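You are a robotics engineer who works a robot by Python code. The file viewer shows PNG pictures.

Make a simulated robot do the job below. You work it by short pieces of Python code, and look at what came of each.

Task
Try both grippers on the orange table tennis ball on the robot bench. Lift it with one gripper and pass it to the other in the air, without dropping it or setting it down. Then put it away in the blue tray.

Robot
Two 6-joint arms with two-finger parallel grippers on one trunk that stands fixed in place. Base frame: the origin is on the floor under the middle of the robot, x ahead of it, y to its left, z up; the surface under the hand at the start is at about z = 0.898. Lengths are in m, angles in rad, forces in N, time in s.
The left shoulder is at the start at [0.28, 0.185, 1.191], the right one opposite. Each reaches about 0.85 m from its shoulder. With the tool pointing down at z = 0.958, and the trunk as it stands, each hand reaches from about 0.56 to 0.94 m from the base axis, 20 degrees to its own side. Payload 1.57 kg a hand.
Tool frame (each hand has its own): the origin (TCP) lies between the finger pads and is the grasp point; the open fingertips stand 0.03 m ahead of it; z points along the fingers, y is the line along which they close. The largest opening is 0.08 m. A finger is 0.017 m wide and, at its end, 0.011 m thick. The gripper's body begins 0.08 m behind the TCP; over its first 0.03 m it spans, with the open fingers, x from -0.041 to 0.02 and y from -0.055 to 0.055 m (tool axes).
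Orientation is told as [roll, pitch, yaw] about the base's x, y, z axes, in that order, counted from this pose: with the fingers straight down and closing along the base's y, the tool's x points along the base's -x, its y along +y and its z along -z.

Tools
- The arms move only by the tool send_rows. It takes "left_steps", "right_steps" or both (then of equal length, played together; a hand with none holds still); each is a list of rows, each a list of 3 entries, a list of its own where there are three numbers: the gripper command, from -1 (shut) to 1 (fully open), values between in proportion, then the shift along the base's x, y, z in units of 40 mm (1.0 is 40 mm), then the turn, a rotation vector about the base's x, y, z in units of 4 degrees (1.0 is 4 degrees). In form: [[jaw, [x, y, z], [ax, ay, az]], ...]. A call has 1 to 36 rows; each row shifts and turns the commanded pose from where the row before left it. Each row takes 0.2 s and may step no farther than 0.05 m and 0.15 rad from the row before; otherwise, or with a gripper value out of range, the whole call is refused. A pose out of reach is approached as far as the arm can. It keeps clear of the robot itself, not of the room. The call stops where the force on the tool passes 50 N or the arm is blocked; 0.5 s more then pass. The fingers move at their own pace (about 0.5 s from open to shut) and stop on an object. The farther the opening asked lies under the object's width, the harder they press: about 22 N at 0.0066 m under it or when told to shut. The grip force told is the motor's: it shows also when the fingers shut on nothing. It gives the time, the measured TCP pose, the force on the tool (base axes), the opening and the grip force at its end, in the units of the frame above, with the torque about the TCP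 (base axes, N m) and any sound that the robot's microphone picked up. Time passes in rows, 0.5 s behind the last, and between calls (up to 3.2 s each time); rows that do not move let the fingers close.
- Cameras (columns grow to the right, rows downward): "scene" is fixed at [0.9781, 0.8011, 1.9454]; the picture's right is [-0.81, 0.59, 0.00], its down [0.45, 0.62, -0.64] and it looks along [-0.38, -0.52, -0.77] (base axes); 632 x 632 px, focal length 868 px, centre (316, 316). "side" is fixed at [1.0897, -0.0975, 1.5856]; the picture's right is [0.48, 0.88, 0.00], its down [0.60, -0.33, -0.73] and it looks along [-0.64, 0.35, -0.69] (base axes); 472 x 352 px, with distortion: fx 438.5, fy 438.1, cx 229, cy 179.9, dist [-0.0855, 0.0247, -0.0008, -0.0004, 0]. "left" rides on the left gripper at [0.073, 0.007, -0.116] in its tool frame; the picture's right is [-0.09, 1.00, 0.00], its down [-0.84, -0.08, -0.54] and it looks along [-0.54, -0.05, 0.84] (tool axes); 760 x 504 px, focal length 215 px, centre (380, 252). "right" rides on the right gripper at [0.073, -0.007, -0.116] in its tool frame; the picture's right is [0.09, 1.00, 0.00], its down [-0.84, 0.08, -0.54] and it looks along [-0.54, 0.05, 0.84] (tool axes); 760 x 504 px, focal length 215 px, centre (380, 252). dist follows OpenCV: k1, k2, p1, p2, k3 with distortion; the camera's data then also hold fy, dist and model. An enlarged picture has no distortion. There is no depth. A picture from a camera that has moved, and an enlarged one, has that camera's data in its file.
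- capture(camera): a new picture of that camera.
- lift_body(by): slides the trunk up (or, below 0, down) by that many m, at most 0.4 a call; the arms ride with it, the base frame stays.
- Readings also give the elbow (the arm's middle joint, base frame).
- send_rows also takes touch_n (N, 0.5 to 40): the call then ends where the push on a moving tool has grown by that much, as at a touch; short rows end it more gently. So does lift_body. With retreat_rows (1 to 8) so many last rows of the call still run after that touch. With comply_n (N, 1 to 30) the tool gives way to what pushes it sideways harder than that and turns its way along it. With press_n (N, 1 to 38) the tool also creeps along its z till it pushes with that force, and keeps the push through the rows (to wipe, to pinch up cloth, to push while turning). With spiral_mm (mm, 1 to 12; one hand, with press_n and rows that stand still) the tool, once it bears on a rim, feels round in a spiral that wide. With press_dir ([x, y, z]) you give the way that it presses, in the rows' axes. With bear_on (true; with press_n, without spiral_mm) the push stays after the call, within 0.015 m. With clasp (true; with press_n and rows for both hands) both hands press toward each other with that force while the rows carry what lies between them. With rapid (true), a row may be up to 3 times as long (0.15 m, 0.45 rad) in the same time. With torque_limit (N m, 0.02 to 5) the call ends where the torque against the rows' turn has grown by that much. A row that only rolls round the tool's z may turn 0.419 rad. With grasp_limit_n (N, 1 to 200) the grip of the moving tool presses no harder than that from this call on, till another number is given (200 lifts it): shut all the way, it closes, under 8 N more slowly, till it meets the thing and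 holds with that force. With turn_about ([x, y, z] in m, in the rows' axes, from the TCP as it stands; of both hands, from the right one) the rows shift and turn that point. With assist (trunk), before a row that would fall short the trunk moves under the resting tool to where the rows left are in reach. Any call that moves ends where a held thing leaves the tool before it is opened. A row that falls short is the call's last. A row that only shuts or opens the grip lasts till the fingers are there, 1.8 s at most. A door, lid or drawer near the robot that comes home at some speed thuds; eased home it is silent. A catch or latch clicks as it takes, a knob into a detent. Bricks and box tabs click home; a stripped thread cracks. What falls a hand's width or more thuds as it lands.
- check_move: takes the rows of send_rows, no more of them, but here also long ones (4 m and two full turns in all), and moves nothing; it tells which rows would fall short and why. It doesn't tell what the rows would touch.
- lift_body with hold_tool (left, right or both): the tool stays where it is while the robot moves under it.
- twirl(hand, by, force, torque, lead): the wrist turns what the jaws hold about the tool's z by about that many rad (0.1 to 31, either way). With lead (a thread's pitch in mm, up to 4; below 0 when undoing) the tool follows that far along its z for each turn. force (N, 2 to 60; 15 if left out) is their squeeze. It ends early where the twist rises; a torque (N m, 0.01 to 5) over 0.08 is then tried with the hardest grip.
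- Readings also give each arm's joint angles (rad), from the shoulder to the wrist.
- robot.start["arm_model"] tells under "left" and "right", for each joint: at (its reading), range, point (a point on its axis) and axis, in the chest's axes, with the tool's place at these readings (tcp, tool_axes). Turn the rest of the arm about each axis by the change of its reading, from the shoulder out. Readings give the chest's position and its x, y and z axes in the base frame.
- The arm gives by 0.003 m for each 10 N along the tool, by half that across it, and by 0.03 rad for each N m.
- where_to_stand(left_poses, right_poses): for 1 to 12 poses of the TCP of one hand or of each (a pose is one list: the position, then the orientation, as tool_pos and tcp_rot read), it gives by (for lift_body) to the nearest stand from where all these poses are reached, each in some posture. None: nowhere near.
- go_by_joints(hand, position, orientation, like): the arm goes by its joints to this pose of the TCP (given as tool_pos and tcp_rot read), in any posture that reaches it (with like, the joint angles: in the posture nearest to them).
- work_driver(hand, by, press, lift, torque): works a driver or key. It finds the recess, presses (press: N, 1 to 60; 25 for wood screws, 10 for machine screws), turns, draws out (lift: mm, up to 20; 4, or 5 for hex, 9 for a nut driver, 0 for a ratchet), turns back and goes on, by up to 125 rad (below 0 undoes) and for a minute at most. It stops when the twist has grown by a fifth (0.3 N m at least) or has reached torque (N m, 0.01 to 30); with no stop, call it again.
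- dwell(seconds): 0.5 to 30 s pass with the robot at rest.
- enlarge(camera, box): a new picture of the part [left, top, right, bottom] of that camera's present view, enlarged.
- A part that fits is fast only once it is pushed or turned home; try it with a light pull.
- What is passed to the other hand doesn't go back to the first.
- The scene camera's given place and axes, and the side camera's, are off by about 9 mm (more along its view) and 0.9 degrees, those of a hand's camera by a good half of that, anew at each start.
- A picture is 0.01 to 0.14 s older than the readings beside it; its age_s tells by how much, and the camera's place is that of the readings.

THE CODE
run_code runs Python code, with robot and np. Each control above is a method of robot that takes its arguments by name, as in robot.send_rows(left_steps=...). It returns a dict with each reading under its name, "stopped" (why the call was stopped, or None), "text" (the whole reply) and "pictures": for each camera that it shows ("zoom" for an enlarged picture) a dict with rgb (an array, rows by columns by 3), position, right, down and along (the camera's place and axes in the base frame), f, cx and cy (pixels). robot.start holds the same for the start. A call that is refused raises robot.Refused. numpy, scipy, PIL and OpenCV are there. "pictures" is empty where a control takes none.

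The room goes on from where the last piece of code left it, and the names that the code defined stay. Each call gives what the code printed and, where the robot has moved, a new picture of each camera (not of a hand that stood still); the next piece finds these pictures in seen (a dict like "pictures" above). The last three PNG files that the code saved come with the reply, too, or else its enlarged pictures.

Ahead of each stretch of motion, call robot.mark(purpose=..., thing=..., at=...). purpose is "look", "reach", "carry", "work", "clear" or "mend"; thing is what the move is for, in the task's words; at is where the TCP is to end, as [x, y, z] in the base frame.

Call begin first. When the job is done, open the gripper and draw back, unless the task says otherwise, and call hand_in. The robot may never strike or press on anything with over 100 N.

Request:
begin()

```text
The code runs in /workdir/runs/start0.
time_s: 0.0
left_tool_pos: [0.4506, 0.4071, 1.1662]
left_tcp_rot: [0.0, 0.002, 0.0]
left_ft_force: [-0.1, 0.7, -0.6]
left_ft_torque: [-0.02, -0.01, 0.0]
left_opening: 0.0797
left_grip_force: 0.1
left_joint angles: [0.916, -0.056, 0.0, 2.203, 0.0, 0.995, -0.916]
left_elbow: [0.2885, 0.1984, 1.5198]
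right_tool_pos: [0.6294, 0.0144, 1.1901]
right_tcp_rot: [-0.001, 0.0, -0.001]
right_ft_force: [0.1, -0.4, 0.7]
right_ft_torque: [-0.02, -0.01, -0.01]
right_opening: 0.0802
right_grip_force: 0.1
right_joint angles: [-0.518, 0.264, 0.0, 1.714, 0.0, 1.164, 0.518]
right_elbow: [0.3824, -0.1261, 1.5005]
trunk travel left (down, up): [-0.786, 0.204]
chest position: [0.2807, -0.0008, 1.1905]
chest axes: [[1.0, 0.0, -0.0001], [0.0, 1.0, 0.0], [0.0001, 0.0, 1.0]]
at 0 s; pictures: scene, right, left, side
```

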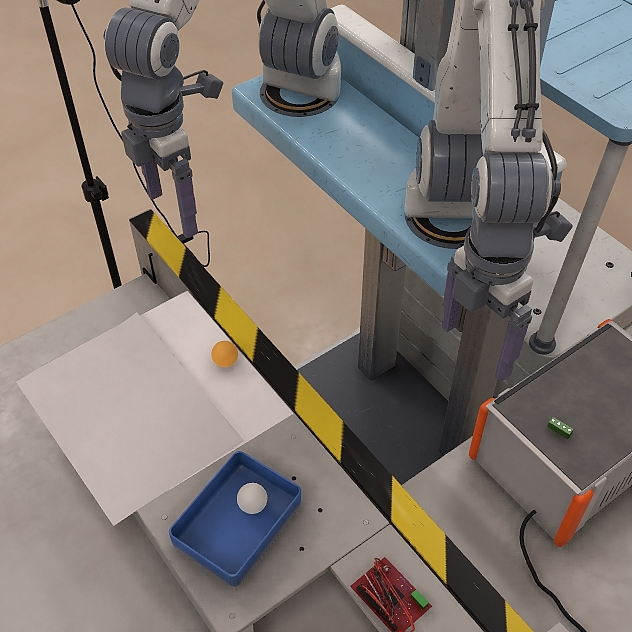

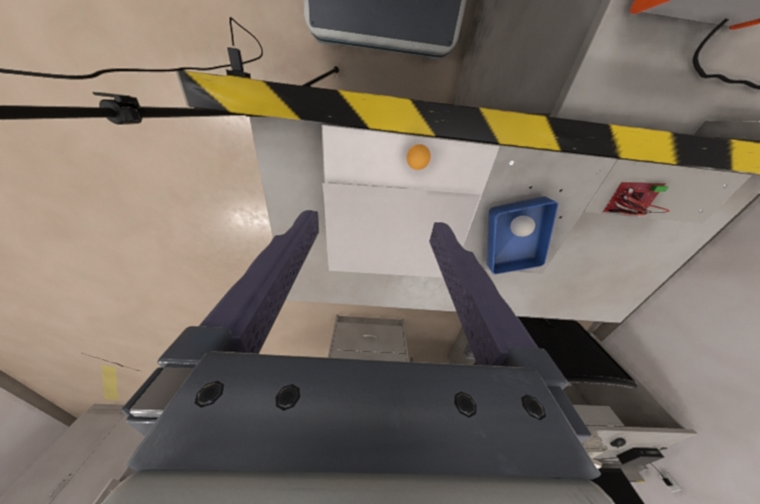

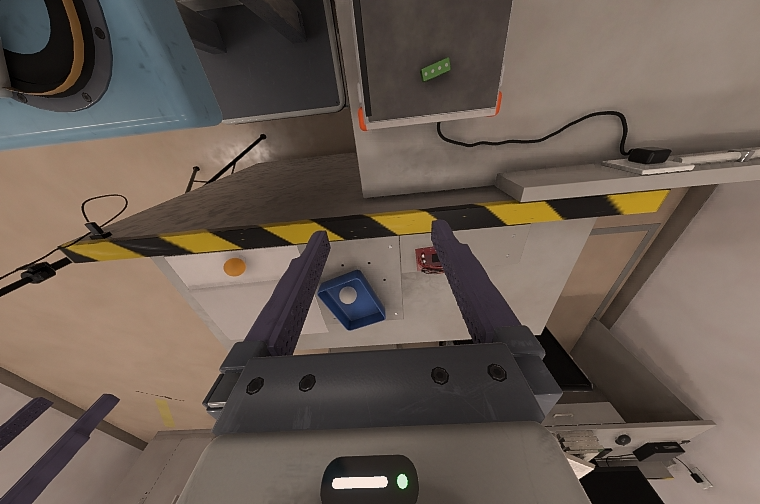

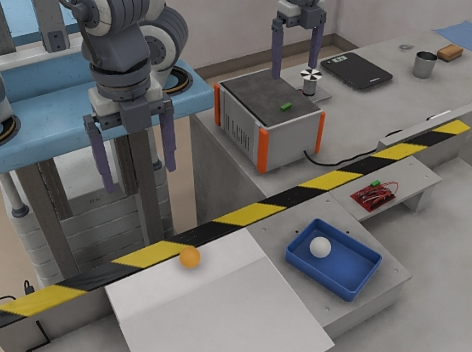

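```python
S=robot.start
print(S.keys())
print(S['arm_model'])
for k,v in S['pictures'].items():
    print(k,{a:b for a,b in v.items() if a!='rgb'})
z1=robot.enlarge(camera='scene',box=[150,290,330,470])
z2=robot.enlarge(camera='scene',box=[150,430,330,610])
z3=robot.enlarge(camera='side',box=[130,190,400,330])
```

```text
dict_keys(['stopped', 'text', 'time_s', 'left_tool_pos', 'left_tcp_rot', 'left_ft_force', 'left_ft_torque', 'left_opening', 'left_grip_force', 'left_joint angles', 'left_elbow', 'right_tool_pos', 'right_tcp_rot', 'right_ft_force', 'right_ft_torque', 'right_opening', 'right_grip_force', 'right_joint angles', 'right_elbow', 'trunk travel left (down, up)', 'chest position', 'chest axes', 'pictures', 'arm_model'])
{'left': {'at': [0.91717, -0.05603, 0.0, 2.20313, -0.00017, 0.99466, -0.917], 'range': [[-1.95477, 1.95477], [-0.31416, 2.70526], [0.0, 0.0], [0.03491, 2.56563], [-2.86234, 2.86234], [-2.00713, 2.00713], [-3.00197, 3.00197]], 'point': [[-0.0001, 0.185, -0.0999], [-0.0001, 0.1849, 0.0001], [-0.0035, 0.1806, 0.0986], [0.0102, 0.1984, 0.3302], [0.0696, 0.2759, 0.3092], [0.1706, 0.4078, 0.2012], [0.1706, 0.4078, 0.1312]], 'axis': [[-0.0001, 0.0, 1.0], [-0.7938, 0.6081, 0.0], [0.0, 0.0, 0.0], [-0.7938, 0.6081, 0.0], [-0.51, -0.6657, 0.5448], [-0.7938, 0.6082, 0.0001], [0.0001, -0.0001, 1.0]], 'slides': [False, False, False, False, False, False, False], 'tcp': [0.1706, 0.4078, -0.0238], 'tool_axes': [[-1.0, 0.0, 0.0001], [0.0, 1.0, 0.0001], [-0.0001, 0.0001, -1.0]]}, 'right': {'at': [-0.51854, 0.26424, 0.0, 1.71374, 0.0, 1.16344, 0.51854], 'range': [[-1.95477, 1.95477], [-0.31416, 2.70526], [0.0, 0.0], [0.03491, 2.56563], [-2.86234, 2.86234], [-2.00713, 2.00713], [-3.00197, 3.00197]], 'point': [[-0.0001, -0.185, -0.0999], [-0.0001, -0.1851, 0.0001], [0.0223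, -0.1723, 0.0953], [0.1042, -0.1255, 0.308], [0.1908, -0.0761, 0.3037], [0.3488, 0.014, 0.2252], [0.3488, 0.0141, 0.1552]], 'axis': [[0.0001, 0.0, -1.0], [-0.4957, 0.8685, 0.0], [0.0, 0.0, 0.0], [-0.4957, 0.8685, 0.0], [0.7975, 0.4552, -0.396], [-0.4957, 0.8685, 0.0], [0.0002, 0.0, -1.0]], 'slides': [False, False, False, False, False, False, False], 'tcp': [0.3488, 0.0141, 0.0002], 'tool_axes': [[-1.0, -0.0001, -0.0002], [-0.0001, 1.0, 0.0], [0.0002, 0.0, -1.0]]}}
scene {'position': array([0.9781, 0.8011, 1.9454]), 'right': array([-0.8073,  0.5902,  0.    ]), 'down': array([ 0.4526,  0.6191, -0.6418]), 'along': array([-0.3788, -0.5181, -0.7669]), 'f': 868.2, 'cx': 316.0, 'cy': 316.0, 'age_s': 0.047}
right {'position': array([0.557 , 0.0073, 1.3061]), 'right': array([-9.090e-02,  9.958e-01,  7.000e-04]), 'down': array([0.8375, 0.0761, 0.5412]), 'along': array([ 0.5389,  0.0497, -0.8409]), 'f': 214.8, 'cx': 380.0, 'cy': 252.0, 'age_s': 0.03}
left {'position': array([0.3775, 0.4145, 1.2832]), 'right': array([ 0.0919,  0.9957, -0.0023]), 'down': array([ 0.8371, -0.076 ,  0.5417]), 'along': array([ 0.5392, -0.0517, -0.8406]), 'f': 214.8, 'cx': 380.0, 'cy': 252.0, 'age_s': 0.048}
side {'position': array([ 1.0897, -0.0975,  1.5856]), 'right': array([0.4816, 0.8764, 0.    ]), 'down': array([ 0.6024, -0.331 , -0.7263]), 'along': array([-0.6366,  0.3498, -0.6873]), 'f': 438.5, 'cx': 229.0, 'cy': 179.9, 'fy': 438.1, 'dist': array([-0.0855,  0.0247, -0.0008, -0.0004,  0.    ]), 'model': 'radial', 'age_s': 0.035}
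at 0 s; pictures: 002_zoom.png, 003_zoom.png, 004_zoom.png
```

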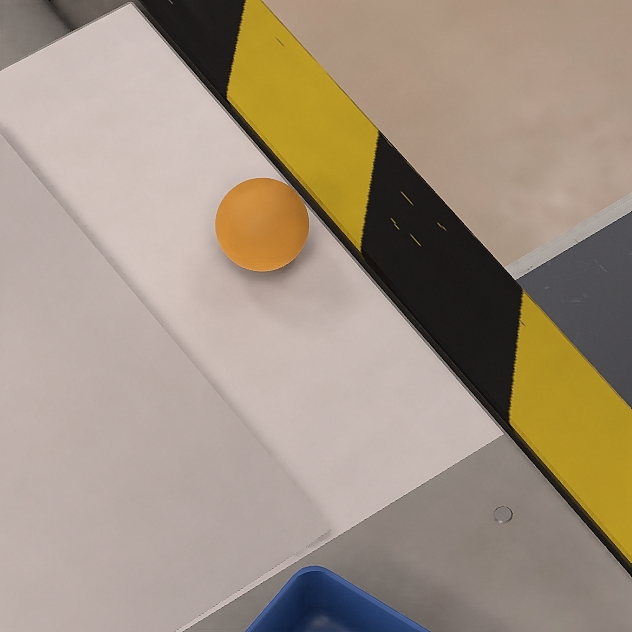

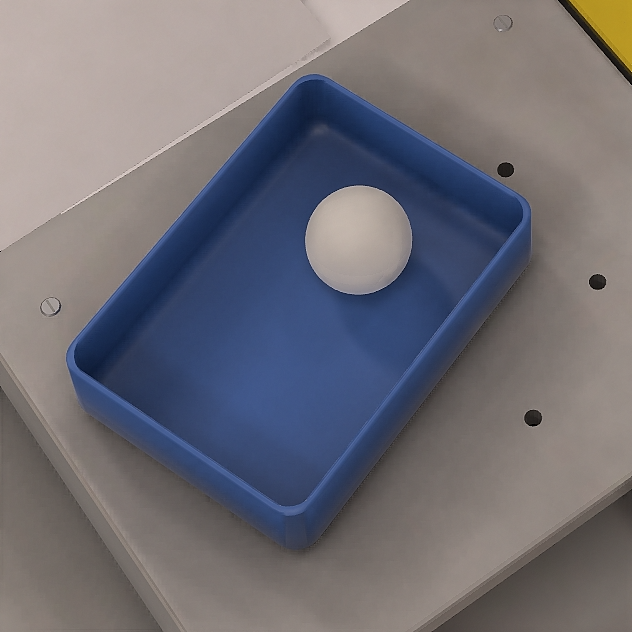

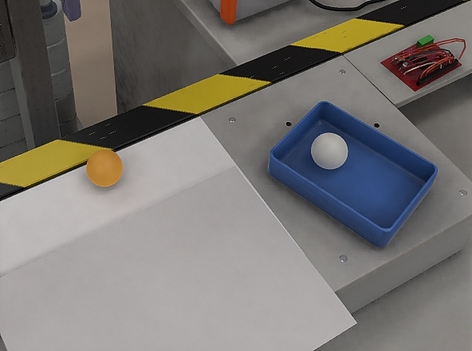

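```python
import cv2
from PIL import Image
P=S['pictures']
def ray(c,uv):
    u,v=uv
    if 'dist' in c and c.get('dist') is not None:
        K=np.array([[c['f'],0,c['cx']],[0,c.get('fy',c['f']),c['cy']],[0,0,1]])
        x,y=cv2.undistortPoints(np.array([[[u,v]]],float),K,np.array(c['dist']))[0,0]
    else:
        x=(u-c['cx'])/c['f'];y=(v-c['cy'])/c.get('fy',c['f'])
    d=np.array(c['along'])+x*np.array(c['right'])+y*np.array(c['down'])
    return np.array(c['position']),d/np.linalg.norm(d)
def tri(rs):
    A=np.zeros((3,3));b=np.zeros(3)
    for o,d in rs:
        M=np.eye(3)-np.outer(d,d);A+=M;b+=M@o
    p=np.linalg.solve(A,b)
    return p,[float(np.linalg.norm(np.cross(p-o,d))) for o,d in rs]
def proj(c,p):
    q=np.array(p)-c['position']
    x,y,z=q@c['right'],q@c['down'],q@c['along']
    x/=z;y/=z
    if c.get('dist') is not None:
        k1,k2,p1,p2,k3=c['dist'];r2=x*x+y*y;k=1+k1*r2+k2*r2**2+k3*r2**3
        x,y=x*k+2*p1*x*y+p2*(r2+2*x*x),y*k+p1*(r2+2*y*y)+2*p2*x*y
    return np.array([c['cx']+c['f']*x,c['cy']+c.get('fy',c['f'])*y])
def onz(r,z):
    o,d=r;return o+d*(z-o[2])/d[2]
def orange(c):
    hsv=cv2.cvtColor(np.ascontiguousarray(c['rgb']),cv2.COLOR_RGB2HSV)
    m=((hsv[...,0]>=10)&(hsv[...,0]<=20)&(hsv[...,1]>135)&(hsv[...,2]>90)).astype(np.uint8)
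    m=cv2.morphologyEx(m,cv2.MORPH_OPEN,np.ones((3,3),np.uint8))
    n,l,st,ce=cv2.connectedComponentsWithStats(m)
    return [(ce[i].round(2),st[i]) for i in np.argsort(-st[:,4]) if i>0][:3]
for k in P: print(k,orange(P[k]))
zr=robot.enlarge(camera='right',box=[300,90,600,289])
zl=robot.enlarge(camera='left',box=[150,190,420,369])
zs=robot.enlarge(camera='side',box=[0,170,244,352])
for z in (z1,z2,z3,zr,zl,zs):
    c=z['pictures']['zoom'];print({a:b for a,b in c.items() if a!='rgb'},c['rgb'].shape,orange(c))
```

```text
scene [(array([224.12, 353.4 ]), array([212, 341,  26,  26, 527], dtype=int32))]
right [(array([418.11, 156.51]), array([407, 145,  23,  24, 435], dtype=int32))]
left [(array([73.69, 51.39]), array([ 58,   0,  25,  91, 584], dtype=int32)), (array([234.25, 266.65]), array([224, 258,  22,  18, 311], dtype=int32)), (array([198.5, 231. ]), array([196, 230,   6,   3,  18], dtype=int32))]
side [(array([189.35, 256.42]), array([180, 246,  20,  21, 329], dtype=int32))]
{'position': array([0.9781, 0.8011, 1.9454]), 'right': array([-0.8073,  0.5902,  0.    ]), 'down': array([ 0.4526,  0.6191, -0.6418]), 'along': array([-0.3788, -0.5181, -0.7669]), 'f': 3048.4, 'cx': 582.8, 'cy': 91.3, 'age_s': 0.047} (632, 632, 3) [(array([261.78, 223.86]), array([ 216,  178,   93,   93, 6764], dtype=int32))]
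{'position': array([0.9781, 0.8011, 1.9454]), 'right': array([-0.8073,  0.5902,  0.    ]), 'down': array([ 0.4526,  0.6191, -0.6418]), 'along': array([-0.3788, -0.5181, -0.7669]), 'f': 3048.4, 'cx': 582.8, 'cy': -400.3, 'age_s': 0.047} (632, 632, 3) []
{'position': array([ 1.0897, -0.0975,  1.5856]), 'right': array([0.4816, 0.8764, 0.    ]), 'down': array([ 0.6024, -0.331 , -0.7263]), 'along': array([-0.6366,  0.3498, -0.6873]), 'f': 751.3, 'cx': 172.0, 'cy': 34.8, 'age_s': 0.035} (351, 472, 3) [(array([104.03, 167.29]), array([  87,  150,   35,   36, 1014], dtype=int32))]
{'position': array([0.557 , 0.0073, 1.3061]), 'right': array([-9.090e-02,  9.958e-01,  7.000e-04]), 'down': array([0.8375, 0.0761, 0.5412]), 'along': array([ 0.5389,  0.0497, -0.8409]), 'f': 544.1, 'cx': 202.7, 'cy': 410.3, 'age_s': 0.03} (504, 760, 3) [(array([300.04, 169.36]), array([ 270,  137,   61,   65, 3084], dtype=int32))]
{'position': array([0.3775, 0.4145, 1.2832]), 'right': array([ 0.0919,  0.9957, -0.0023]), 'down': array([ 0.8371, -0.076 ,  0.5417]), 'along': array([ 0.5392, -0.0517, -0.8406]), 'f': 604.7, 'cx': 647.4, 'cy': 174.6, 'age_s': 0.048} (504, 760, 3) [(array([237.88, 216.79]), array([ 207,  191,   63,   52, 2573], dtype=int32)), (array([ 95.  , 120.62]), array([  23,  111,  141,   21, 1110], dtype=int32)), (array([319.72,  99.68]), array([308,  96,  24,   8, 129], dtype=int32))]
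{'position': array([ 1.0897, -0.0975,  1.5856]), 'right': array([0.4816, 0.8764, 0.    ]), 'down': array([ 0.6024, -0.331 , -0.7263]), 'along': array([-0.6366,  0.3498, -0.6873]), 'f': 816.1, 'cx': 442.3, 'cy': 18.6, 'age_s': 0.035} (351, 472, 3) [(array([368.57, 162.51]), array([ 350,  143,   38,   40, 1197], dtype=int32))]
at 0 s; pictures: 005_zoom.png, 006_zoom.png, 007_zoom.png
```

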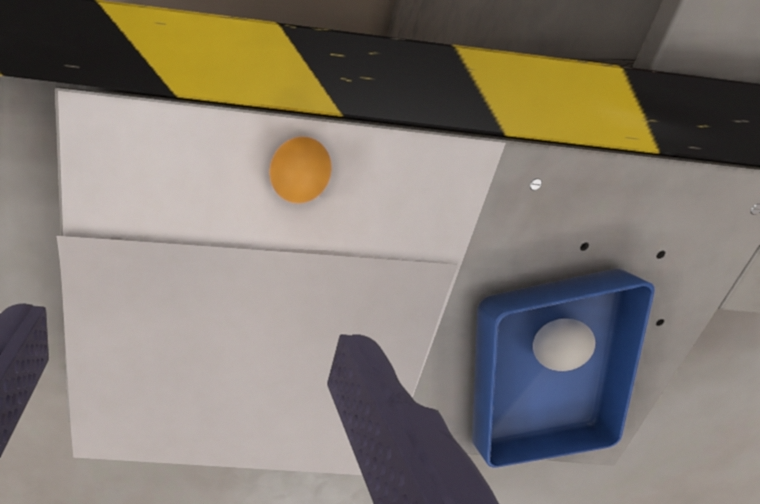

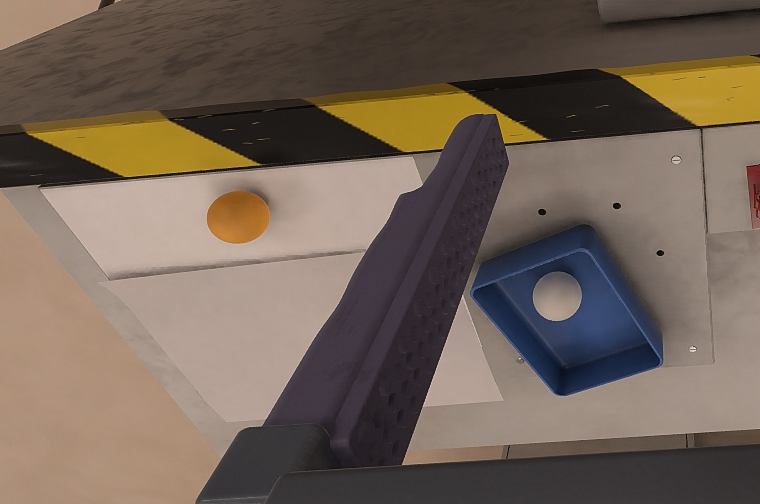

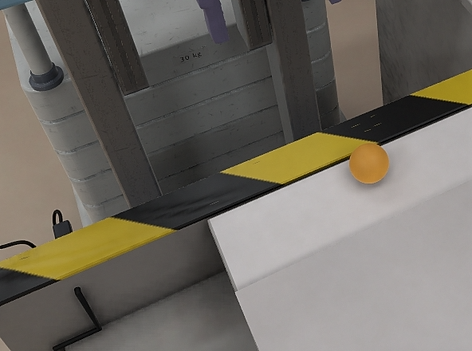

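```python
Z1,Z2,Z3,ZR,ZL,ZS=[z['pictures']['zoom'] for z in (z1,z2,z3,zr,zl,zs)]
obs={
'ball':[('scene',Z1,(262,224.5)),('side',ZS,(368.6,163)),('right',ZR,(300.3,169.5)),('left',ZL,(238,217))],
'white':[('scene',Z2,(358.5,239.5)),('side',Z3,(329.3,150.5)),('right',ZR,(563.5,344.5)),('left',ZL,(557,296))],
'screw1':[('scene',Z2,(502.5,23)),('side',Z3,(232.5,120)),('right',ZR,(535.5,184))],
'hole1':[('scene',Z2,(505.5,170)),('side',Z3,(288.5,124)),('right',ZR,(584.5,246)),('left',ZL,(542,212))],
'hole2':[('scene',Z2,(597.5,282)),('right',ZR,(660.5,254.5)),('left',ZL,(616.7,205.7))],
'hole3':[('scene',Z2,(533,418)),('side',Z3,(376.3,125.5)),('right',ZR,(660,322)),('left',ZL,(660,253))],
'screw2':[('scene',P['scene'],(366,522)),('side',Z3,(343,71.5)),('right',ZR,(756,209)),('left',ZL,(676,160))],
'screw3':[('scene',P['scene'],(232,616)),('side',Z3,(463,192.5)),('left',ZL,(693,349))],
'screw4':[('scene',Z2,(50.5,306.5)),('side',Z3,(343,258.5)),('left',ZL,(520,360))],
'trA':[('scene',Z2,(313,76)),('side',Z3,(271,154)),('right',ZR,(482,304)),('left',ZL,(472,291))],
'trB':[('scene',Z2,(528,204)),('side',Z3,(323,102)),('right',ZR,(652,285)),('left',ZL,(586,248))],
'trC':[('scene',Z2,(294,512)),('side',Z3,(437,167)),('right',ZR,(618,444)),('left',ZL,(661,365))],
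'trD':[('scene',Z2,(69,360)),('side',Z3,(388,232)),('right',ZR,(490,465)),('left',ZL,(560,394))],
'rampFL':[('scene',P['scene'],(114,525)),('side',Z3,(357,322)),('left',ZL,(503,401))],
'rampFR':[('scene',P['scene'],(17,383)),('right',ZR,(74,457)),('left',ZL,(225,422))],
'rampTR':[('scene',P['scene'],(137,313)),('side',ZS,(235,292)),('right',ZR,(57,236)),('left',ZL,(99,281))],
'stripe1':[('scene',Z1,(227,97)),('side',ZS,(280,184)),('right',ZR,(176,97)),('left',ZL,(124,177))],
'stripe2':[('scene',Z1,(361,251)),('side',ZS,(358,141)),('right',ZR,(342,116)),('left',ZL,(260,164))],
'stripe2b':[('scene',Z1,(379,133)),('side',ZS,(318,133)),('right',ZR,(279,24))],
}
for k,o in obs.items():
    p,e=tri([ray(c,uv) for _,c,uv in o]);print(k,p.round(4),np.round(e,4))
```

```text
ball [0.6185 0.0789 0.913 ] [0.0042 0.0022 0.0062 0.0055]
white [0.7207 0.3074 0.9178] [0.0022 0.0022 0.0019 0.0023]
screw1 [0.6118 0.2497 0.8903] [0.003  0.0014 0.003 ]
hole1 [0.6515 0.3043 0.8936] [0.0025 0.0024 0.0034 0.003 ]
hole2 [0.6517 0.3651 0.8946] [0.0018 0.0027 0.0021]
hole3 [0.7035 0.3945 0.8936] [0.0019 0.0023 0.0019 0.002 ]
screw2 [0.6135 0.4142 0.8947] [0.0017 0.0017 0.0029 0.0021]
screw3 [0.824  0.4152 0.8933] [0.0014 0.002  0.0014]
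screw4 [0.8247 0.25   0.8929] [0.002  0.0024 0.0016]
trA [0.6979 0.2397 0.9218] [0.0022 0.0042 0.0108 0.0083]
trB [0.6647 0.3394 0.9285] [0.0011 0.0028 0.0026 0.0018]
trC [0.8005 0.3873 0.9295] [0.002  0.0017 0.0002 0.0014]
trD [0.8353 0.2904 0.926 ] [0.0012 0.0015 0.0009 0.0017]
rampFL [0.8841 0.22   0.8923] [0.002  0.0023 0.0018]
rampFR [ 0.8942 -0.0819  0.8855] [0.0068 0.0062 0.0061]
rampTR [ 0.6817 -0.085   0.8981] [0.0059 0.0031 0.0077 0.0069]
stripe1 [ 0.5858 -0.0064  0.8944] [0.0056 0.0018 0.0071 0.0061]
stripe2 [0.5827 0.0976 0.8943] [0.009  0.0164 0.0061 0.008 ]
stripe2b [0.5378 0.0525 0.8872] [0.0054 0.0013 0.0043]
at 0 s; pictures: none, as the robot has not moved
```

```python
from scipy.optimize import least_squares
from scipy.spatial.transform import Rotation as Rot
def corr(c,x):
    # x: 6, in camera axes: translation, rotation
    A=np.array([c['right'],c['down'],c['along']]).T
    B=A@Rot.from_rotvec(x[3:]).as_matrix()
    d=dict(c);d['position']=c['position']+A@x[:3];d['right'],d['down'],d['along']=B.T
    return d
cams=['scene','side','right','left']
sig={'scene':[.004,.004,.008]+[.009]*3,'side':[.004,.004,.008]+[.009]*3,'right':[.0025,.0025,.004]+[.005]*3,'left':[.0025,.0025,.004]+[.005]*3}
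f0={'scene':868,'side':438,'right':215,'left':215}
def BA(obs,extra=None):
    names=list(obs)
    p0=np.concatenate([np.zeros(24)]+[tri([ray(c,uv) for _,c,uv in obs[k]])[0] for k in names])
    def res(x,show=False):
        X={n:x[6*i:6*i+6] for i,n in enumerate(cams)}
        r=[X[n]/np.array(sig[n]) for n in cams]
        pts={k:x[24+3*j:27+3*j] for j,k in enumerate(names)}
        for k in names:
            for n,c,uv in obs[k]:
                e=(proj(corr(c,X[n]),pts[k])-uv)*f0[n]/c['f']/0.4
                r.append(e)
                if show and np.abs(e).max()>2: print(k,n,e.round(1))
        if extra: r.append(extra(X,pts))
        return np.concatenate(r)
    s=least_squares(res,p0,loss='soft_l1',f_scale=2,x_scale=0.005)
    res(s.x,True)
    cov=np.linalg.inv(s.jac.T@s.jac);sd=np.sqrt(np.diag(cov))
    X={n:s.x[6*i:6*i+6] for i,n in enumerate(cams)}
    pts={k:s.x[24+3*j:27+3*j] for j,k in enumerate(names)}
    for n in cams:print(n,X[n].round(4))
    for j,k in enumerate(names):print(k,pts[k].round(4),sd[24+3*j:27+3*j].round(4))
    return X,pts
o2={k:v for k,v in obs.items() if k not in('stripe2','trA','trB','trC','trD')}
X,pts=BA(o2)
for k in ('trA','trB','trC','trD'):
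    print(k,tri([ray(corr(c,X[n]),uv) for n,c,uv in obs[k]]))
b=pts['ball'];print('diam',93/3048.4*((b-Z1['position'])@Z1['along']))
print('white',107.5/3048.4*((pts['white']-Z1['position'])@Z1['along']))
za=robot.enlarge(camera='scene',box=[100,60,280,260])
zb=robot.enlarge(camera='scene',box=[410,210,590,390])
zc=robot.enlarge(camera='side',box=[40,50,240,200])
```

```text
scene [ 0.0024  0.0008 -0.0012  0.0082  0.0006  0.0119]
side [-0.0005  0.0007  0.0031  0.0078  0.0008  0.0067]
right [ 0.0002  0.0015  0.0052 -0.0021  0.0066 -0.0039]
left [-0.0011 -0.0005 -0.0051 -0.001  -0.0041  0.009 ]
ball [0.6152 0.0783 0.9218] [0.0027 0.0024 0.0036]
white [0.7177 0.3037 0.9248] [0.0029 0.0024 0.0035]
screw1 [0.6112 0.2465 0.9011] [0.0028 0.0024 0.0037]
hole1 [0.6491 0.3012 0.9007] [0.0028 0.0024 0.0036]
hole2 [0.6494 0.361  0.9004] [0.0029 0.0025 0.0036]
hole3 [0.7011 0.3906 0.9002] [0.003  0.0026 0.0036]
screw2 [0.6118 0.4108 0.9008] [0.0028 0.0026 0.0037]
screw3 [0.8208 0.4101 0.9   ] [0.0032 0.0028 0.0035]
screw4 [0.8201 0.2456 0.9004] [0.0031 0.0026 0.0035]
rampFL [0.8789 0.2153 0.9   ] [0.0033 0.0027 0.0035]
rampFR [ 0.8842 -0.0796  0.8983] [0.0034 0.0032 0.004 ]
rampTR [ 0.6767 -0.0831  0.9087] [0.0029 0.0028 0.0039]
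stripe1 [ 0.5826 -0.0055  0.9041] [0.0028 0.0026 0.0039]
stripe2b [0.5393 0.0531 0.9031] [0.0027 0.0024 0.004 ]
trA (array([0.69464971, 0.23670261, 0.92924151]), [0.0011129941665689984, 0.005502580564070758, 0.009587174497390338, 0.0053516348004401994])
trB (array([0.66236502, 0.33600046, 0.93479198]), [0.0015956934133461347, 0.0008702156199096587, 0.0008039749891286861, 0.0015756364974405556])
trC (array([0.79719626, 0.38269107, 0.93582484]), [0.00046196351085758336, 0.00034810219155857855, 6.330889730360472e-05, 0.0007020460449730459])
trD (array([0.83092868, 0.28619885, 0.93320327]), [0.0009373010805869203, 0.0006850039630468801, 0.00014381141008305208, 0.00061886008434988])
diam 0.03956684787426227
white 0.04016858793649581
at 0 s; pictures: 008_zoom.png, 009_zoom.png, 010_zoom.png
```

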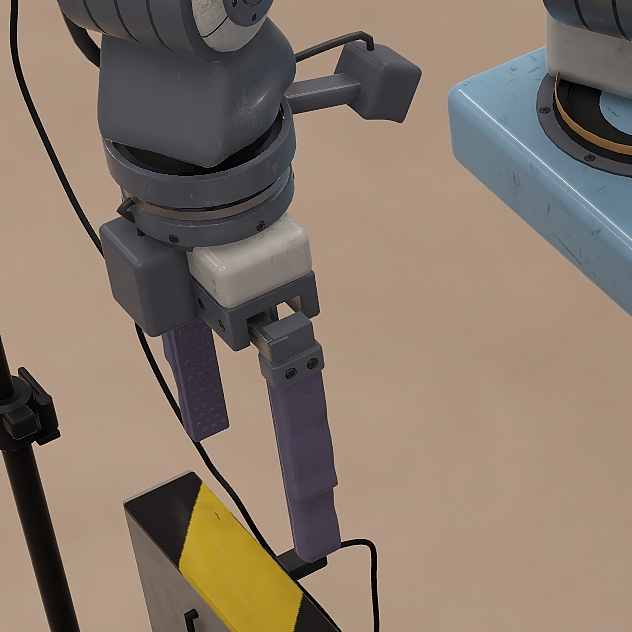

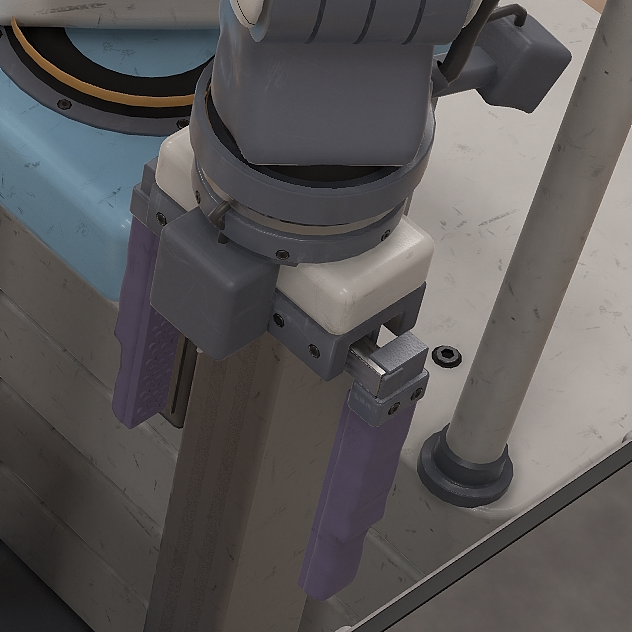

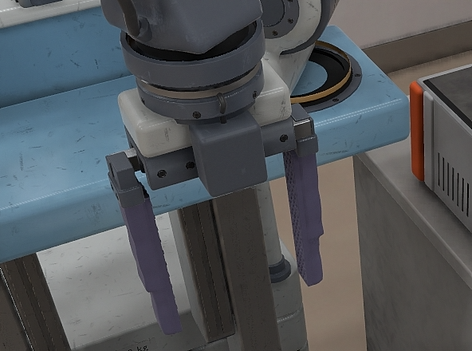

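```python
R0=np.diag([-1.,1,-1])
def Rm(rpy): return Rot.from_euler('xyz',rpy).as_matrix()@R0
def rpy(R): return Rot.from_matrix(R@R0).as_euler('xyz')
def pose(r,h): return np.array(r[h+'_tool_pos']),Rm(r[h+'_tcp_rot'])
def jaw(w): return float(np.clip(w/0.04-1,-1,1))
def rows_from(ps,Rs,js):
    out=[]
    for i in range(1,len(ps)):
        dv=Rot.from_matrix(Rs[i]@Rs[i-1].T).as_rotvec()
        out.append([float(js[i]),((ps[i]-ps[i-1])/0.04).tolist(),(dv/np.radians(4)).tolist()])
    return out
def ease(n,a=0.3):
    t=(np.arange(n)+.5)/n
    v=np.minimum(1,np.minimum(t,1-t)/a);v=np.sin(v*np.pi/2)
    return np.r_[0,np.cumsum(v)/v.sum()]
def path(p0,Ra,p1,Rb,n,j0,j1,ctrl=(),rs=(0,1)):
    from math import comb
    s=ease(n);C=[np.array(p0)]+[np.array(c) for c in ctrl]+[np.array(p1)];m=len(C)-1
    tt=np.linspace(0,1,400)
    B=sum(comb(m,k)*(tt**k*(1-tt)**(m-k))[:,None]*C[k] for k in range(m+1))
    L=np.r_[0,np.cumsum(np.linalg.norm(np.diff(B,axis=0),axis=1))]
    L=L/L[-1] if L[-1]>1e-9 else tt
    ps=np.stack([np.interp(s,L,B[:,k]) for k in range(3)],1)
    rv=Rot.from_matrix(Rb@Ra.T).as_rotvec()
    sr=np.clip((s-rs[0])/(rs[1]-rs[0]),0,1)
    Rs=[Rot.from_rotvec(rv*x).as_matrix()@Ra for x in sr]
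    return rows_from(ps,Rs,j0+(j1-j0)*s)
def mx(rows): return max(np.linalg.norm(r[1]) for r in rows)*.04,max(np.linalg.norm(r[2]) for r in rows)*np.radians(4)
Rx=lambda a:Rot.from_euler('x',a,degrees=True).as_matrix()
Rz=lambda a:Rot.from_euler('z',a,degrees=True).as_matrix()
pR,RR=pose(S,'right');pL,RL=pose(S,'left')
ball=np.array([0.615,0.078,0.919])
Rpick=Rz(90)@R0
H=np.array([0.63,0.11,1.06])
RRh=Rx(45)@Rpick;RLh=Rx(-45)@R0
Rpl=Rz(19)@R0
pRh=H-0.016*RRh[:,2];pLh=H-0.016*RLh[:,2]
Rp=[pR,ball+[0,0,.075],ball+[0,0,.016],pRh,pRh,pRh-.09*RRh[:,2],pRh-.09*RRh[:,2],pRh-.09*RRh[:,2]]
Rr=[RR,Rpick,Rpick,RRh,RRh,RRh,RRh,RRh]
Lp=[pL,pL,pL,pLh-.07*RLh[:,2],pLh,pLh,np.array([.78,.322,1.0]),np.array([.78,.322,.94])]
Lr=[RL,RL,RL,RLh,RLh,RLh,Rpl,Rpl]
r=robot.check_move(left_steps=rows_from(Lp,Lr,[1,1,1,.7,.7,0,0,0]),right_steps=rows_from(Rp,Rr,[1,.6,.6,0,0,.7,.7,.7]))
print(r['text'])
```

```text
every row is in reach
at 0 s; pictures: scene, side
```

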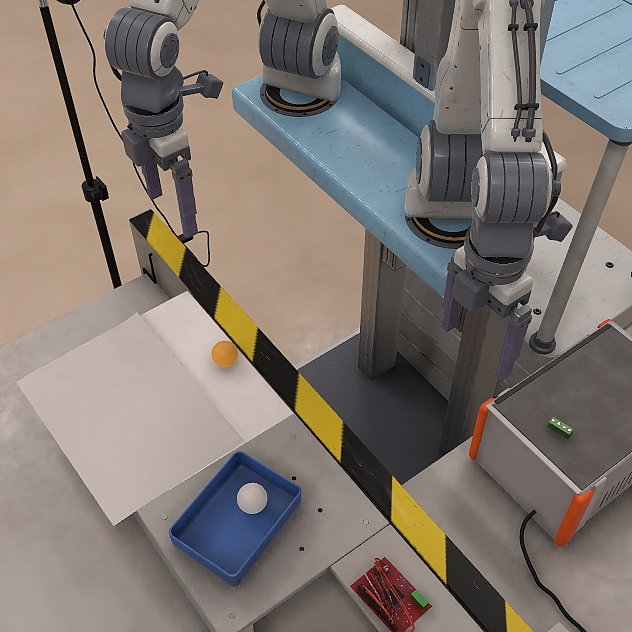

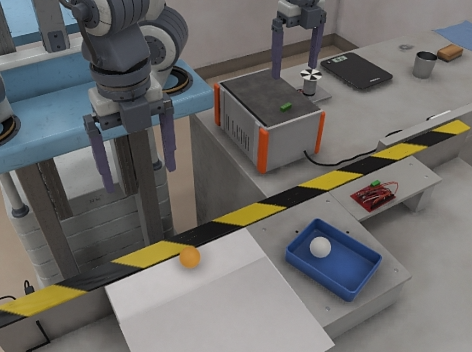

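```python
AM=S['arm_model'];chest=np.array(S['chest position'])
def fk(h,q):
    m=AM[h];p=np.array(m['tcp']);R=np.array(m['tool_axes']).T
    for i in range(6,-1,-1):
        a=np.array(m['axis'][i])
        if not a.any():continue
        Q=Rot.from_rotvec(a/np.linalg.norm(a)*(q[i]-m['at'][i])).as_matrix();c=np.array(m['point'][i])
        p=c+Q@(p-c);R=Q@R
    return p+chest,R
def ik(h,p,R,q0):
    def f(q):
        a,B=fk(h,q);return np.r_[a-p,0.2*Rot.from_matrix(B@R.T).as_rotvec(),q[2]]
    return least_squares(f,q0).x
for h,ps,Rs in(('right',Rp,Rr),('left',Lp,Lr)):
    q=np.array(S[h+'_joint angles'])
    for i in range(1,len(ps)):
        rv=Rot.from_matrix(Rs[i]@Rs[i-1].T).as_rotvec()
        for s in np.linspace(0,1,6)[1:]:
            q=ik(h,ps[i-1]+(ps[i]-ps[i-1])*s,Rot.from_rotvec(rv*s).as_matrix()@Rs[i-1],q)
        print(h,i,q.round(2))
```

```text
right 1 [-0.67  0.64 -0.    1.87  0.    0.63 -0.9 ]
right 2 [-0.67  0.78 -0.    1.87  0.    0.5  -0.9 ]
right 3 [-0.34  0.5   0.    2.09  1.33  0.75 -2.35]
right 4 [-0.34  0.5   0.    2.09  1.33  0.75 -2.35]
right 5 [-0.17  0.32  0.    2.11  1.08  0.91 -2.19]
right 6 [-0.17  0.32  0.    2.11  1.08  0.91 -2.19]
right 7 [-0.17  0.32  0.    2.11  1.08  0.91 -2.19]
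left 1 [ 0.92 -0.06  0.    2.2  -0.    0.99 -0.92]
left 2 [ 0.92 -0.06  0.    2.2  -0.    0.99 -0.92]
left 3 [ 0.4   0.41  0.    2.03  0.78  1.2  -0.87]
left 4 [ 0.27  0.49 -0.    2.13  0.92  1.03 -0.97]
left 5 [ 0.27  0.49 -0.    2.13  0.92  1.03 -0.97]
left 6 [ 0.27  0.85 -0.    1.41  0.    0.89  0.06]
left 7 [0.27 0.96 0.   1.41 0.   0.77 0.06]
at 0 s; pictures: none, as the robot has not moved
```

```python
pre=ball+[0,0,.072]
rows=path(pR,RR,pre,Rpick,15,1,jaw(.064),ctrl=[pre+[0,0,.09]])
print(mx(rows))
robot.mark(purpose='reach',thing='orange table tennis ball',at=(ball+[0,0,.016]).tolist())
r=robot.send_rows(right_steps=rows);print(r['text'])
cR=(pre.copy(),Rpick.copy())
```

```text
(np.float64(0.018030449036175133), np.float64(0.13367014678942804))
time_s: 3.5
left_tool_pos: [0.4507, 0.4072, 1.166]
left_tcp_rot: [0.0, 0.002, 0.0]
left_ft_force: [0.5, 0.1, -0.7]
left_ft_torque: [0.05, -0.01, -0.04]
left_opening: 0.0797
left_grip_force: 0.2
left_joint angles: [0.916, -0.056, 0.0, 2.203, 0.0, 0.995, -0.916]
left_elbow: [0.2885, 0.1984, 1.5198]
right_tool_pos: [0.6141, 0.0781, 0.9911]
right_tcp_rot: [0.0, 0.003, 1.575]
right_ft_force: [0.0, -0.6, 0.2]
right_ft_torque: [0.0, -0.03, 0.01]
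right_opening: 0.0639
right_grip_force: 0.0
right_joint angles: [-0.668, 0.646, 0.0, 1.871, -0.005, 0.628, -0.901]
right_elbow: [0.455, -0.0447, 1.4324]
right joints allow a turn about the tool's z of: [3.84, -2.094]
trunk travel left (down, up): [-0.786, 0.204]
chest position: [0.2808, -0.0008, 1.1904]
chest axes: [[1.0, 0.0, -0.0001], [0.0, 1.0, -0.0001], [0.0001, 0.0001, 1.0]]
at 3 s; pictures: scene, right, side
```

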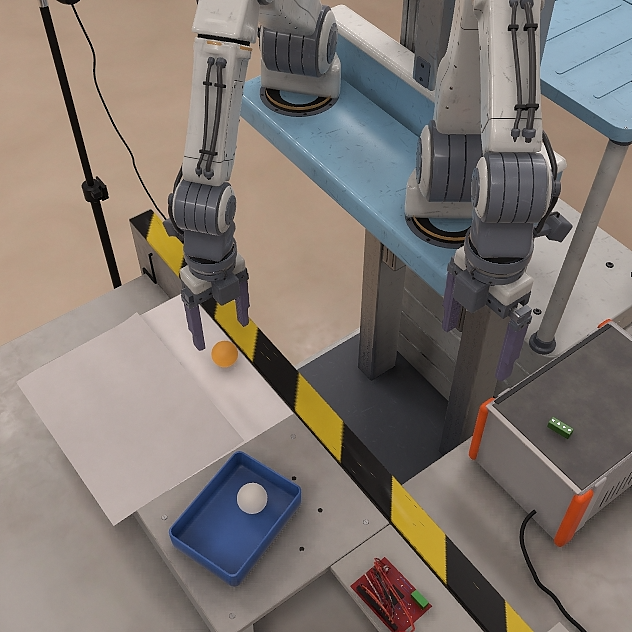

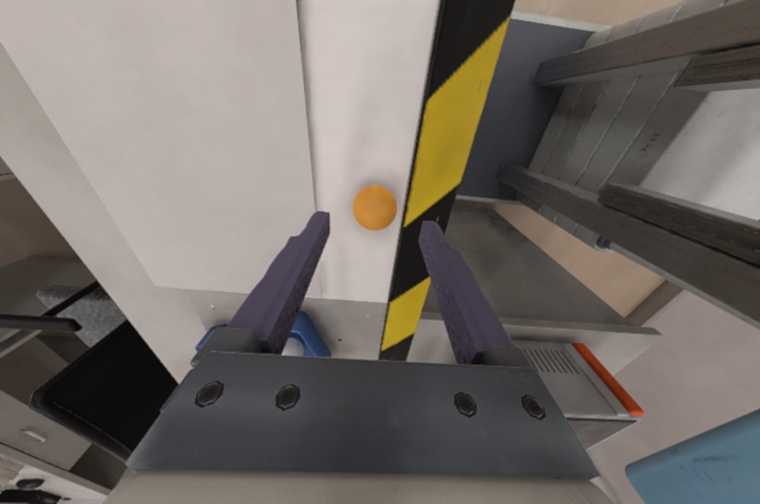

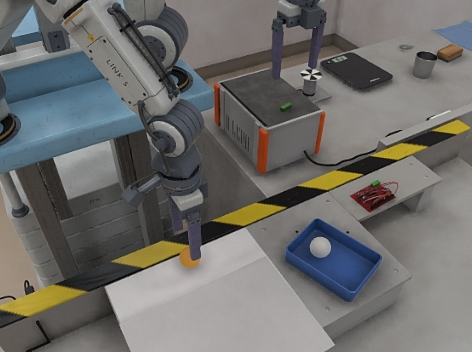

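```python
def zoom(cam,box): return robot.enlarge(camera=cam,box=box)['pictures']['zoom']
A1=zoom('right',[290,150,460,263]);A2=zoom('scene',[165,280,275,390]);A3=zoom('side',[140,205,240,280])
r1=r
def sphere(c,rad=0.02,mask=None):
    hsv=cv2.cvtColor(np.ascontiguousarray(c['rgb']),cv2.COLOR_RGB2HSV)
    m=((hsv[...,0]>=8)&(hsv[...,0]<=20)&(hsv[...,1]>110)&(hsv[...,2]>60)).astype(np.uint8)
    m=cv2.morphologyEx(m,cv2.MORPH_OPEN,np.ones((5,5),np.uint8))
    cs,_=cv2.findContours(m,cv2.RETR_EXTERNAL,cv2.CHAIN_APPROX_NONE)
    cs=sorted(cs,key=cv2.contourArea)[::-1]
    pt=np.concatenate([k[:,0] for k in cs[:3] if cv2.contourArea(k)>0.05*cv2.contourArea(cs[0])]).astype(float)+.5
    D=np.array([ray(c,p)[1] for p in pt]);rng=np.random.default_rng(0);best=None
    for _ in range(1500):
        try:n=np.linalg.solve(D[rng.choice(len(D),3,replace=False)],np.ones(3))
        except Exception:continue
        ca=1/np.linalg.norm(n);n*=ca
        inl=np.abs(np.arccos(np.clip(D@n,-1,1))-np.arccos(min(ca,1)))*c['f']<1.2
        if best is None or inl.sum()>best.sum():best=inl
    n=np.linalg.lstsq(D[best],np.ones(best.sum()),rcond=None)[0];ca=1/np.linalg.norm(n);n*=ca
    a=np.arccos(ca)+0.5/c['f'];p=c['position']+n*rad/np.sin(a)
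    return p,proj(c,p),best.mean()
for n,c in(('right',A1),('scene',A2),('side',A3)):
    print(n,sphere(c),sphere(corr(c,X[n]))[0])
def overlay(c,n,r,h,name,extra=()):
    im=np.ascontiguousarray(c['rgb']).copy();p,R=pose(r,h);w=r[h+'_opening']/2
    for cc,col in((c,(255,0,0)),(corr(c,X[n]),(0,255,0))):
        for s in(-1,1):
            q=np.array([proj(cc,p+R@np.array([x,s*y,.03])) for x,y in((-.0085,w),(.0085,w),(.0085,w+.011),(-.0085,w+.011))])
            cv2.polylines(im,[q.round().astype(np.int32)],True,col,1)
    Image.fromarray(im).save(name)
overlay(A1,'right',r,'right','o1.png');overlay(A2,'scene',r,'right','o2.png');overlay(A3,'side',r,'right','o3.png')
```

```text
right (array([0.61965115, 0.077681  , 0.92243847]), array([379.2965969 , 260.50410278]), np.float64(1.0)) [0.61791857 0.08196522 0.91901831]
scene (array([0.62129877, 0.08120113, 0.91056446]), array([343.24582505, 425.14182104]), np.float64(1.0)) [0.61419639 0.07594316 0.91848857]
side (array([0.61817196, 0.07741273, 0.91417756]), array([235.90316593, 242.66144264]), np.float64(0.6666666666666666)) [0.61128431 0.08020153 0.91574367]
at 3 s; pictures: o1.png, o2.png, o3.png
```

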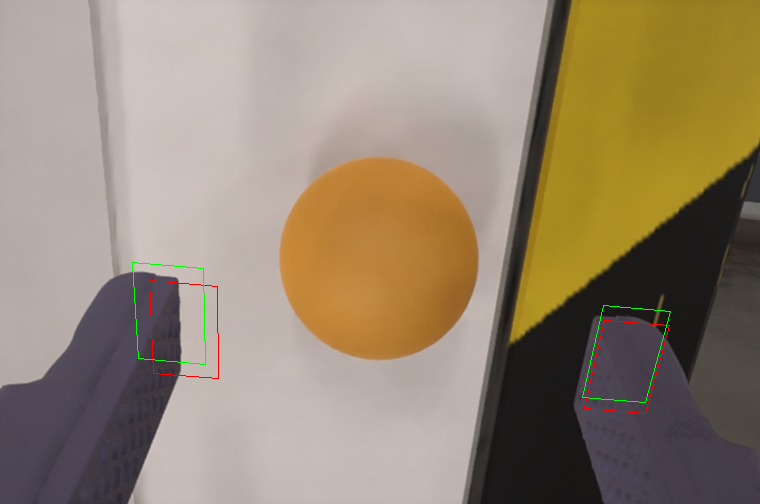

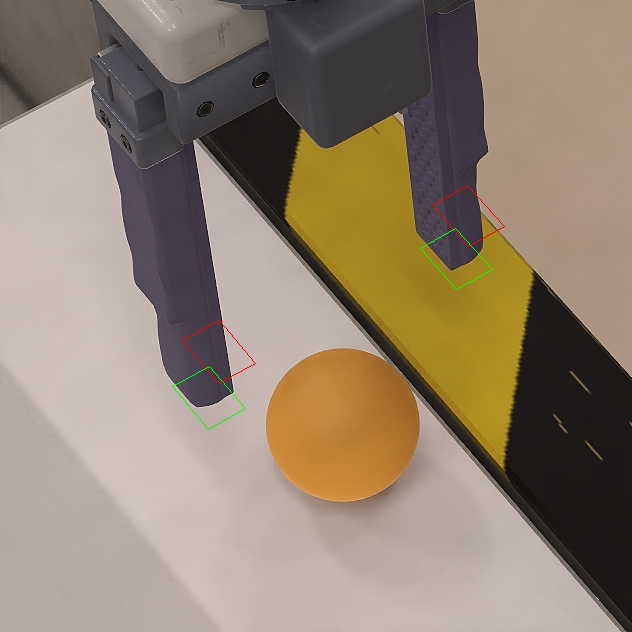

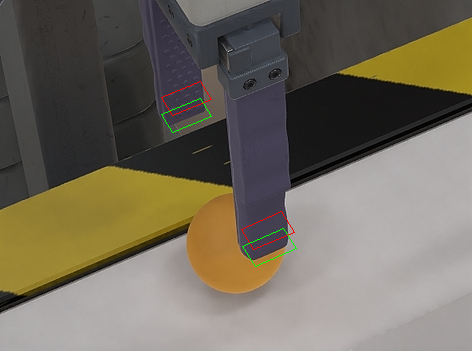

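```python
A4=zoom('left',[290,170,470,289]);A5=zoom('right',[140,240,400,412]);A6=zoom('right',[330,70,570,229])
```

```text
at 3 s; pictures: 018_zoom.png, 019_zoom.png, 020_zoom.png
```

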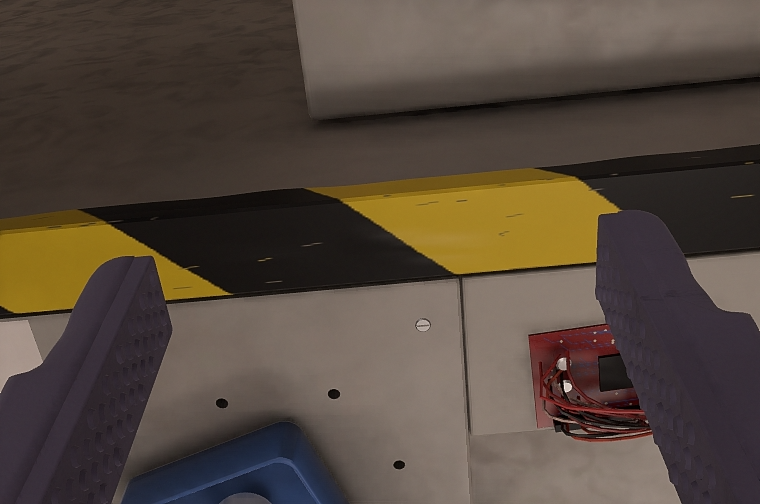

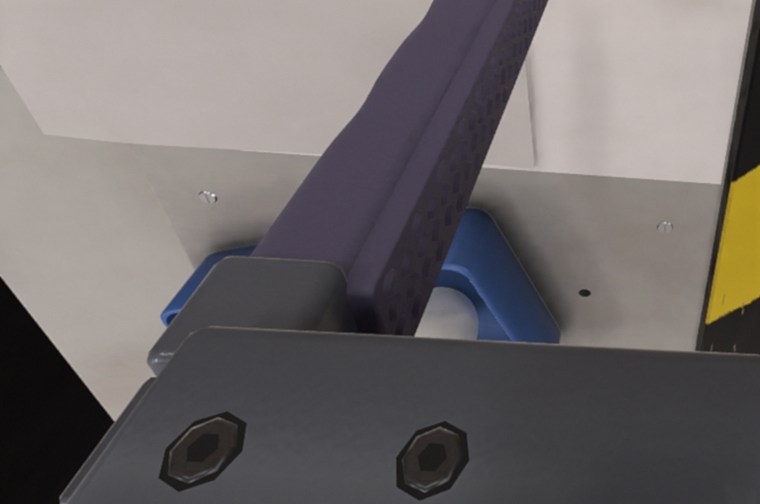

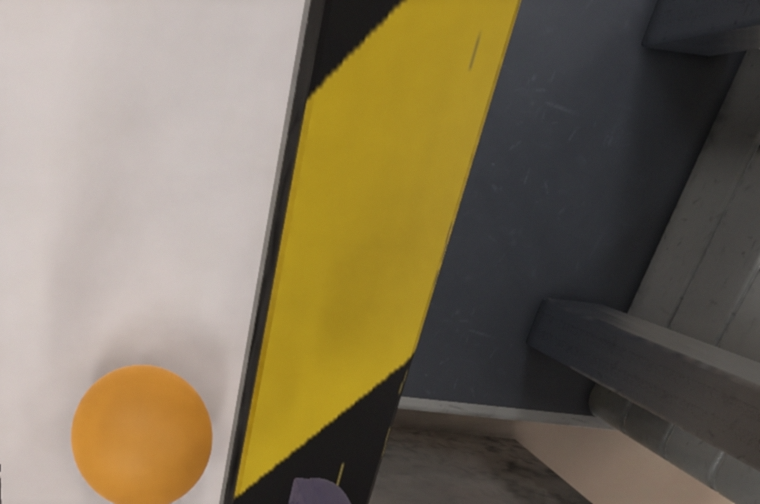

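```python
ZA,ZB,ZC=[z['pictures']['zoom'] for z in (za,zb,zc)]
o3={k:list(v) for k,v in o2.items() if k not in ('stripe1','stripe2b')}
o3['ball']+= [('right',A1,(379.3,259.8)),('scene',A2,(343.2,425.1)),('side',A3,(235.9,242.9))]
o3['screw1']+=[('right',A5,(664.5,227))];o3['screw4']+=[('right',A5,(207.5,197))];o3['hole1']+=[('right',A5,(584.5,293))]
o3['rampFL']+=[('right',A5,(43,134))]
tips=[('right',A1,r1,'right',1,-1,(178,278)),('right',A1,r1,'right',-1,-1,(181,371)),('right',A1,r1,'right',1,1,(592,317)),('right',A1,r1,'right',-1,1,(574,405)),
('scene',A2,r1,'right',-1,-1,(233,392)),('scene',A2,r1,'right',1,1,(417,232)),('scene',A2,r1,'right',-1,1,(451,270)),
('side',A3,r1,'right',1,1,(163,126)),('side',A3,r1,'right',-1,1,(204,110)),
('scene',ZA,S,'right',-1,-1,(197,441)),('scene',ZA,S,'right',1,-1,(229,425)),
('scene',ZB,S,'left',-1,-1,(130,429)),('scene',ZB,S,'left',1,-1,(162,411)),
('left',A4,r1,'left',1,-1,(153,256)),('left',A4,r1,'left',-1,-1,(172,329)),('left',A4,r1,'left',1,1,(599,214)),('left',A4,r1,'left',-1,1,(596,295))]
def extra(X,pts,show=False):
    out=[]
    for n,c,rr,h,sx,sy,uv in tips:
        p,R=pose(rr,h);q=p+R@np.array([sx*.0085,sy*(rr[h+'_opening']/2+.001),.03])
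        cc=corr(c,X[n]);e=(proj(cc,q)-uv)/c['f']*((q-cc['position'])@cc['along'])
        if show:print(n,h,(e*1000).round(1))
        out.append(e/.0008)
    out.append([(pts['ball'][2]-.918)/.002])
    cc=corr(A1,X['right']);out.append([(np.linalg.norm(pts['ball']-cc['position'])-dA1)/.002])
    return np.concatenate(out)
dA1=np.linalg.norm(sphere(A1)[0]-A1['position'])
X,pts=BA(o3,extra);extra(X,pts,True)
for k in ('trA','trB','trC','trD'):
    print(k,tri([ray(corr(c,X[n]),uv) for n,c,uv in obs[k]]))
```

```text
scene [ 0.0046 -0.0004 -0.0037  0.0047  0.0007  0.0046]
side [ 0.001   0.0012  0.0049  0.007   0.0008 -0.0014]
right [ 0.0023 -0.0001  0.0076 -0.0022  0.011  -0.0073]
left [-0.0004 -0.0044 -0.0061 -0.0007  0.003   0.0061]
ball [0.6151 0.0812 0.9172] [0.0003 0.0003 0.0006]
white [0.7164 0.3081 0.9213] [0.0007 0.0006 0.0009]
screw1 [0.6098 0.2502 0.8972] [0.0005 0.0006 0.0008]
hole1 [0.6475 0.3053 0.8971] [0.0006 0.0006 0.0008]
hole2 [0.6475 0.3652 0.8971] [0.0007 0.0006 0.001 ]
hole3 [0.6993 0.3953 0.8969] [0.0008 0.0007 0.001 ]
screw2 [0.6095 0.415  0.8975] [0.0008 0.0007 0.001 ]
screw3 [0.8193 0.4157 0.8971] [0.0009 0.0008 0.0012]
screw4 [0.8196 0.2508 0.8972] [0.0007 0.0007 0.0008]
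rampFL [0.8787 0.2204 0.8959] [0.0007 0.0007 0.0008]
rampFR [ 0.8858 -0.0752  0.8932] [0.0008 0.0011 0.0014]
rampTR [ 0.6776 -0.0803  0.9034] [0.0006 0.0006 0.001 ]
right right [-0.3 -0.7]
right right [-0.4 -0. ]
right right [ 0.6 -0.5]
right right [0.  0.2]
scene right [-0.1  0. ]
scene right [-0.5 -0.5]
scene right [0.1 0.2]
side right [ 0.8 -0.1]
side right [0. 0.]
scene right [-0.5  0.5]
scene right [0.8 0.5]
scene left [-0.6  0.3]
scene left [ 1.  -1.4]
left left [-0.2 -0.7]
left left [0.  0.3]
left left [ 0.  -0.2]
left left [ 0.  -0.1]
trA (array([0.69364791, 0.24069133, 0.92559359]), [0.0010215542264154624, 0.005453010358293794, 0.009475940653336378, 0.005264533204070847])
trB (array([0.66068324, 0.34008921, 0.93148391]), [0.0016446604395174613, 0.0009026949080950108, 0.0008472425618753869, 0.0016142760207810119])
trC (array([0.795708  , 0.38780156, 0.93277343]), [0.00047781656745555536, 0.0005287772709071471, 0.00015230453320819976, 0.0006287914845849209])
trD (array([0.83010397, 0.29120561, 0.92980615]), [0.0008528380375912811, 0.0006428933489088141, 0.0001296569523376146, 0.0005682476269510554])
at 3 s; pictures: none, as the robot has not moved
```

```python
ball=pts['ball'].copy()
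g=ball+[0,0,.018]
p,R=pose(r,'right')
rows=path(cR[0],cR[1],g,Rpick,6,jaw(.064),jaw(.064),ctrl=[g+[0,0,.035]])
r=robot.send_rows(right_steps=rows,grasp_limit_n=5)
print(r['stopped'],r['right_tool_pos'],r['right_tcp_rot'],r['right_ft_force'])
cR=(g.copy(),Rpick.copy())
Z3_=[0,0,0]
if r['stopped'] is None and np.linalg.norm(np.array(r['right_tool_pos'])-g)<.0025:
    r=robot.send_rows(right_steps=[[-1,Z3_,Z3_]],grasp_limit_n=5);print(r['text'])
B1=zoom('right',[290,180,460,293]);B2=zoom('scene',[165,280,275,390]);B3=zoom('side',[140,205,240,280])
```

```text
None [0.6149, 0.0806, 0.9364] [0.0, 0.005, 1.575] [0.0, 0.1, 0.2]
time_s: 6.9
left_tool_pos: [0.4507, 0.4072, 1.166]
left_tcp_rot: [0.0, 0.002, 0.0]
left_ft_force: [0.6, -0.4, 1.1]
left_mean force: [0.11, -0.04, 0.1]
left_ft_torque: [0.0, -0.01, 0.03]
left_opening: 0.0797
left_grip_force: 0.1
left_joint angles: [0.916, -0.056, 0.0, 2.203, 0.0, 0.995, -0.916]
left_elbow: [0.2885, 0.1984, 1.5198]
right_tool_pos: [0.6148, 0.0813, 0.9354]
right_tcp_rot: [0.001, 0.005, 1.575]
right_ft_force: [-0.3, -0.8, 0.3]
right_mean force: [-0.17, 0.06, 0.23]
right_ft_torque: [0.0, -0.02, -0.02]
right_opening: 0.0391
right_grip_force: 5.0
right_joint angles: [-0.672, 0.784, 0.0, 1.855, -0.007, 0.506, -0.895]
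right_elbow: [0.4825, -0.0246, 1.3981]
right joints allow a turn about the tool's z of: [3.84, -2.094]
trunk travel left (down, up): [-0.786, 0.204]
chest position: [0.2807, -0.0008, 1.1904]
chest axes: [[1.0, 0.0, -0.0001], [0.0, 1.0, -0.0001], [0.0001, 0.0001, 1.0]]
at 7 s; pictures: scene, right, side, 023_zoom.png, 024_zoom.png, 025_zoom.png
```

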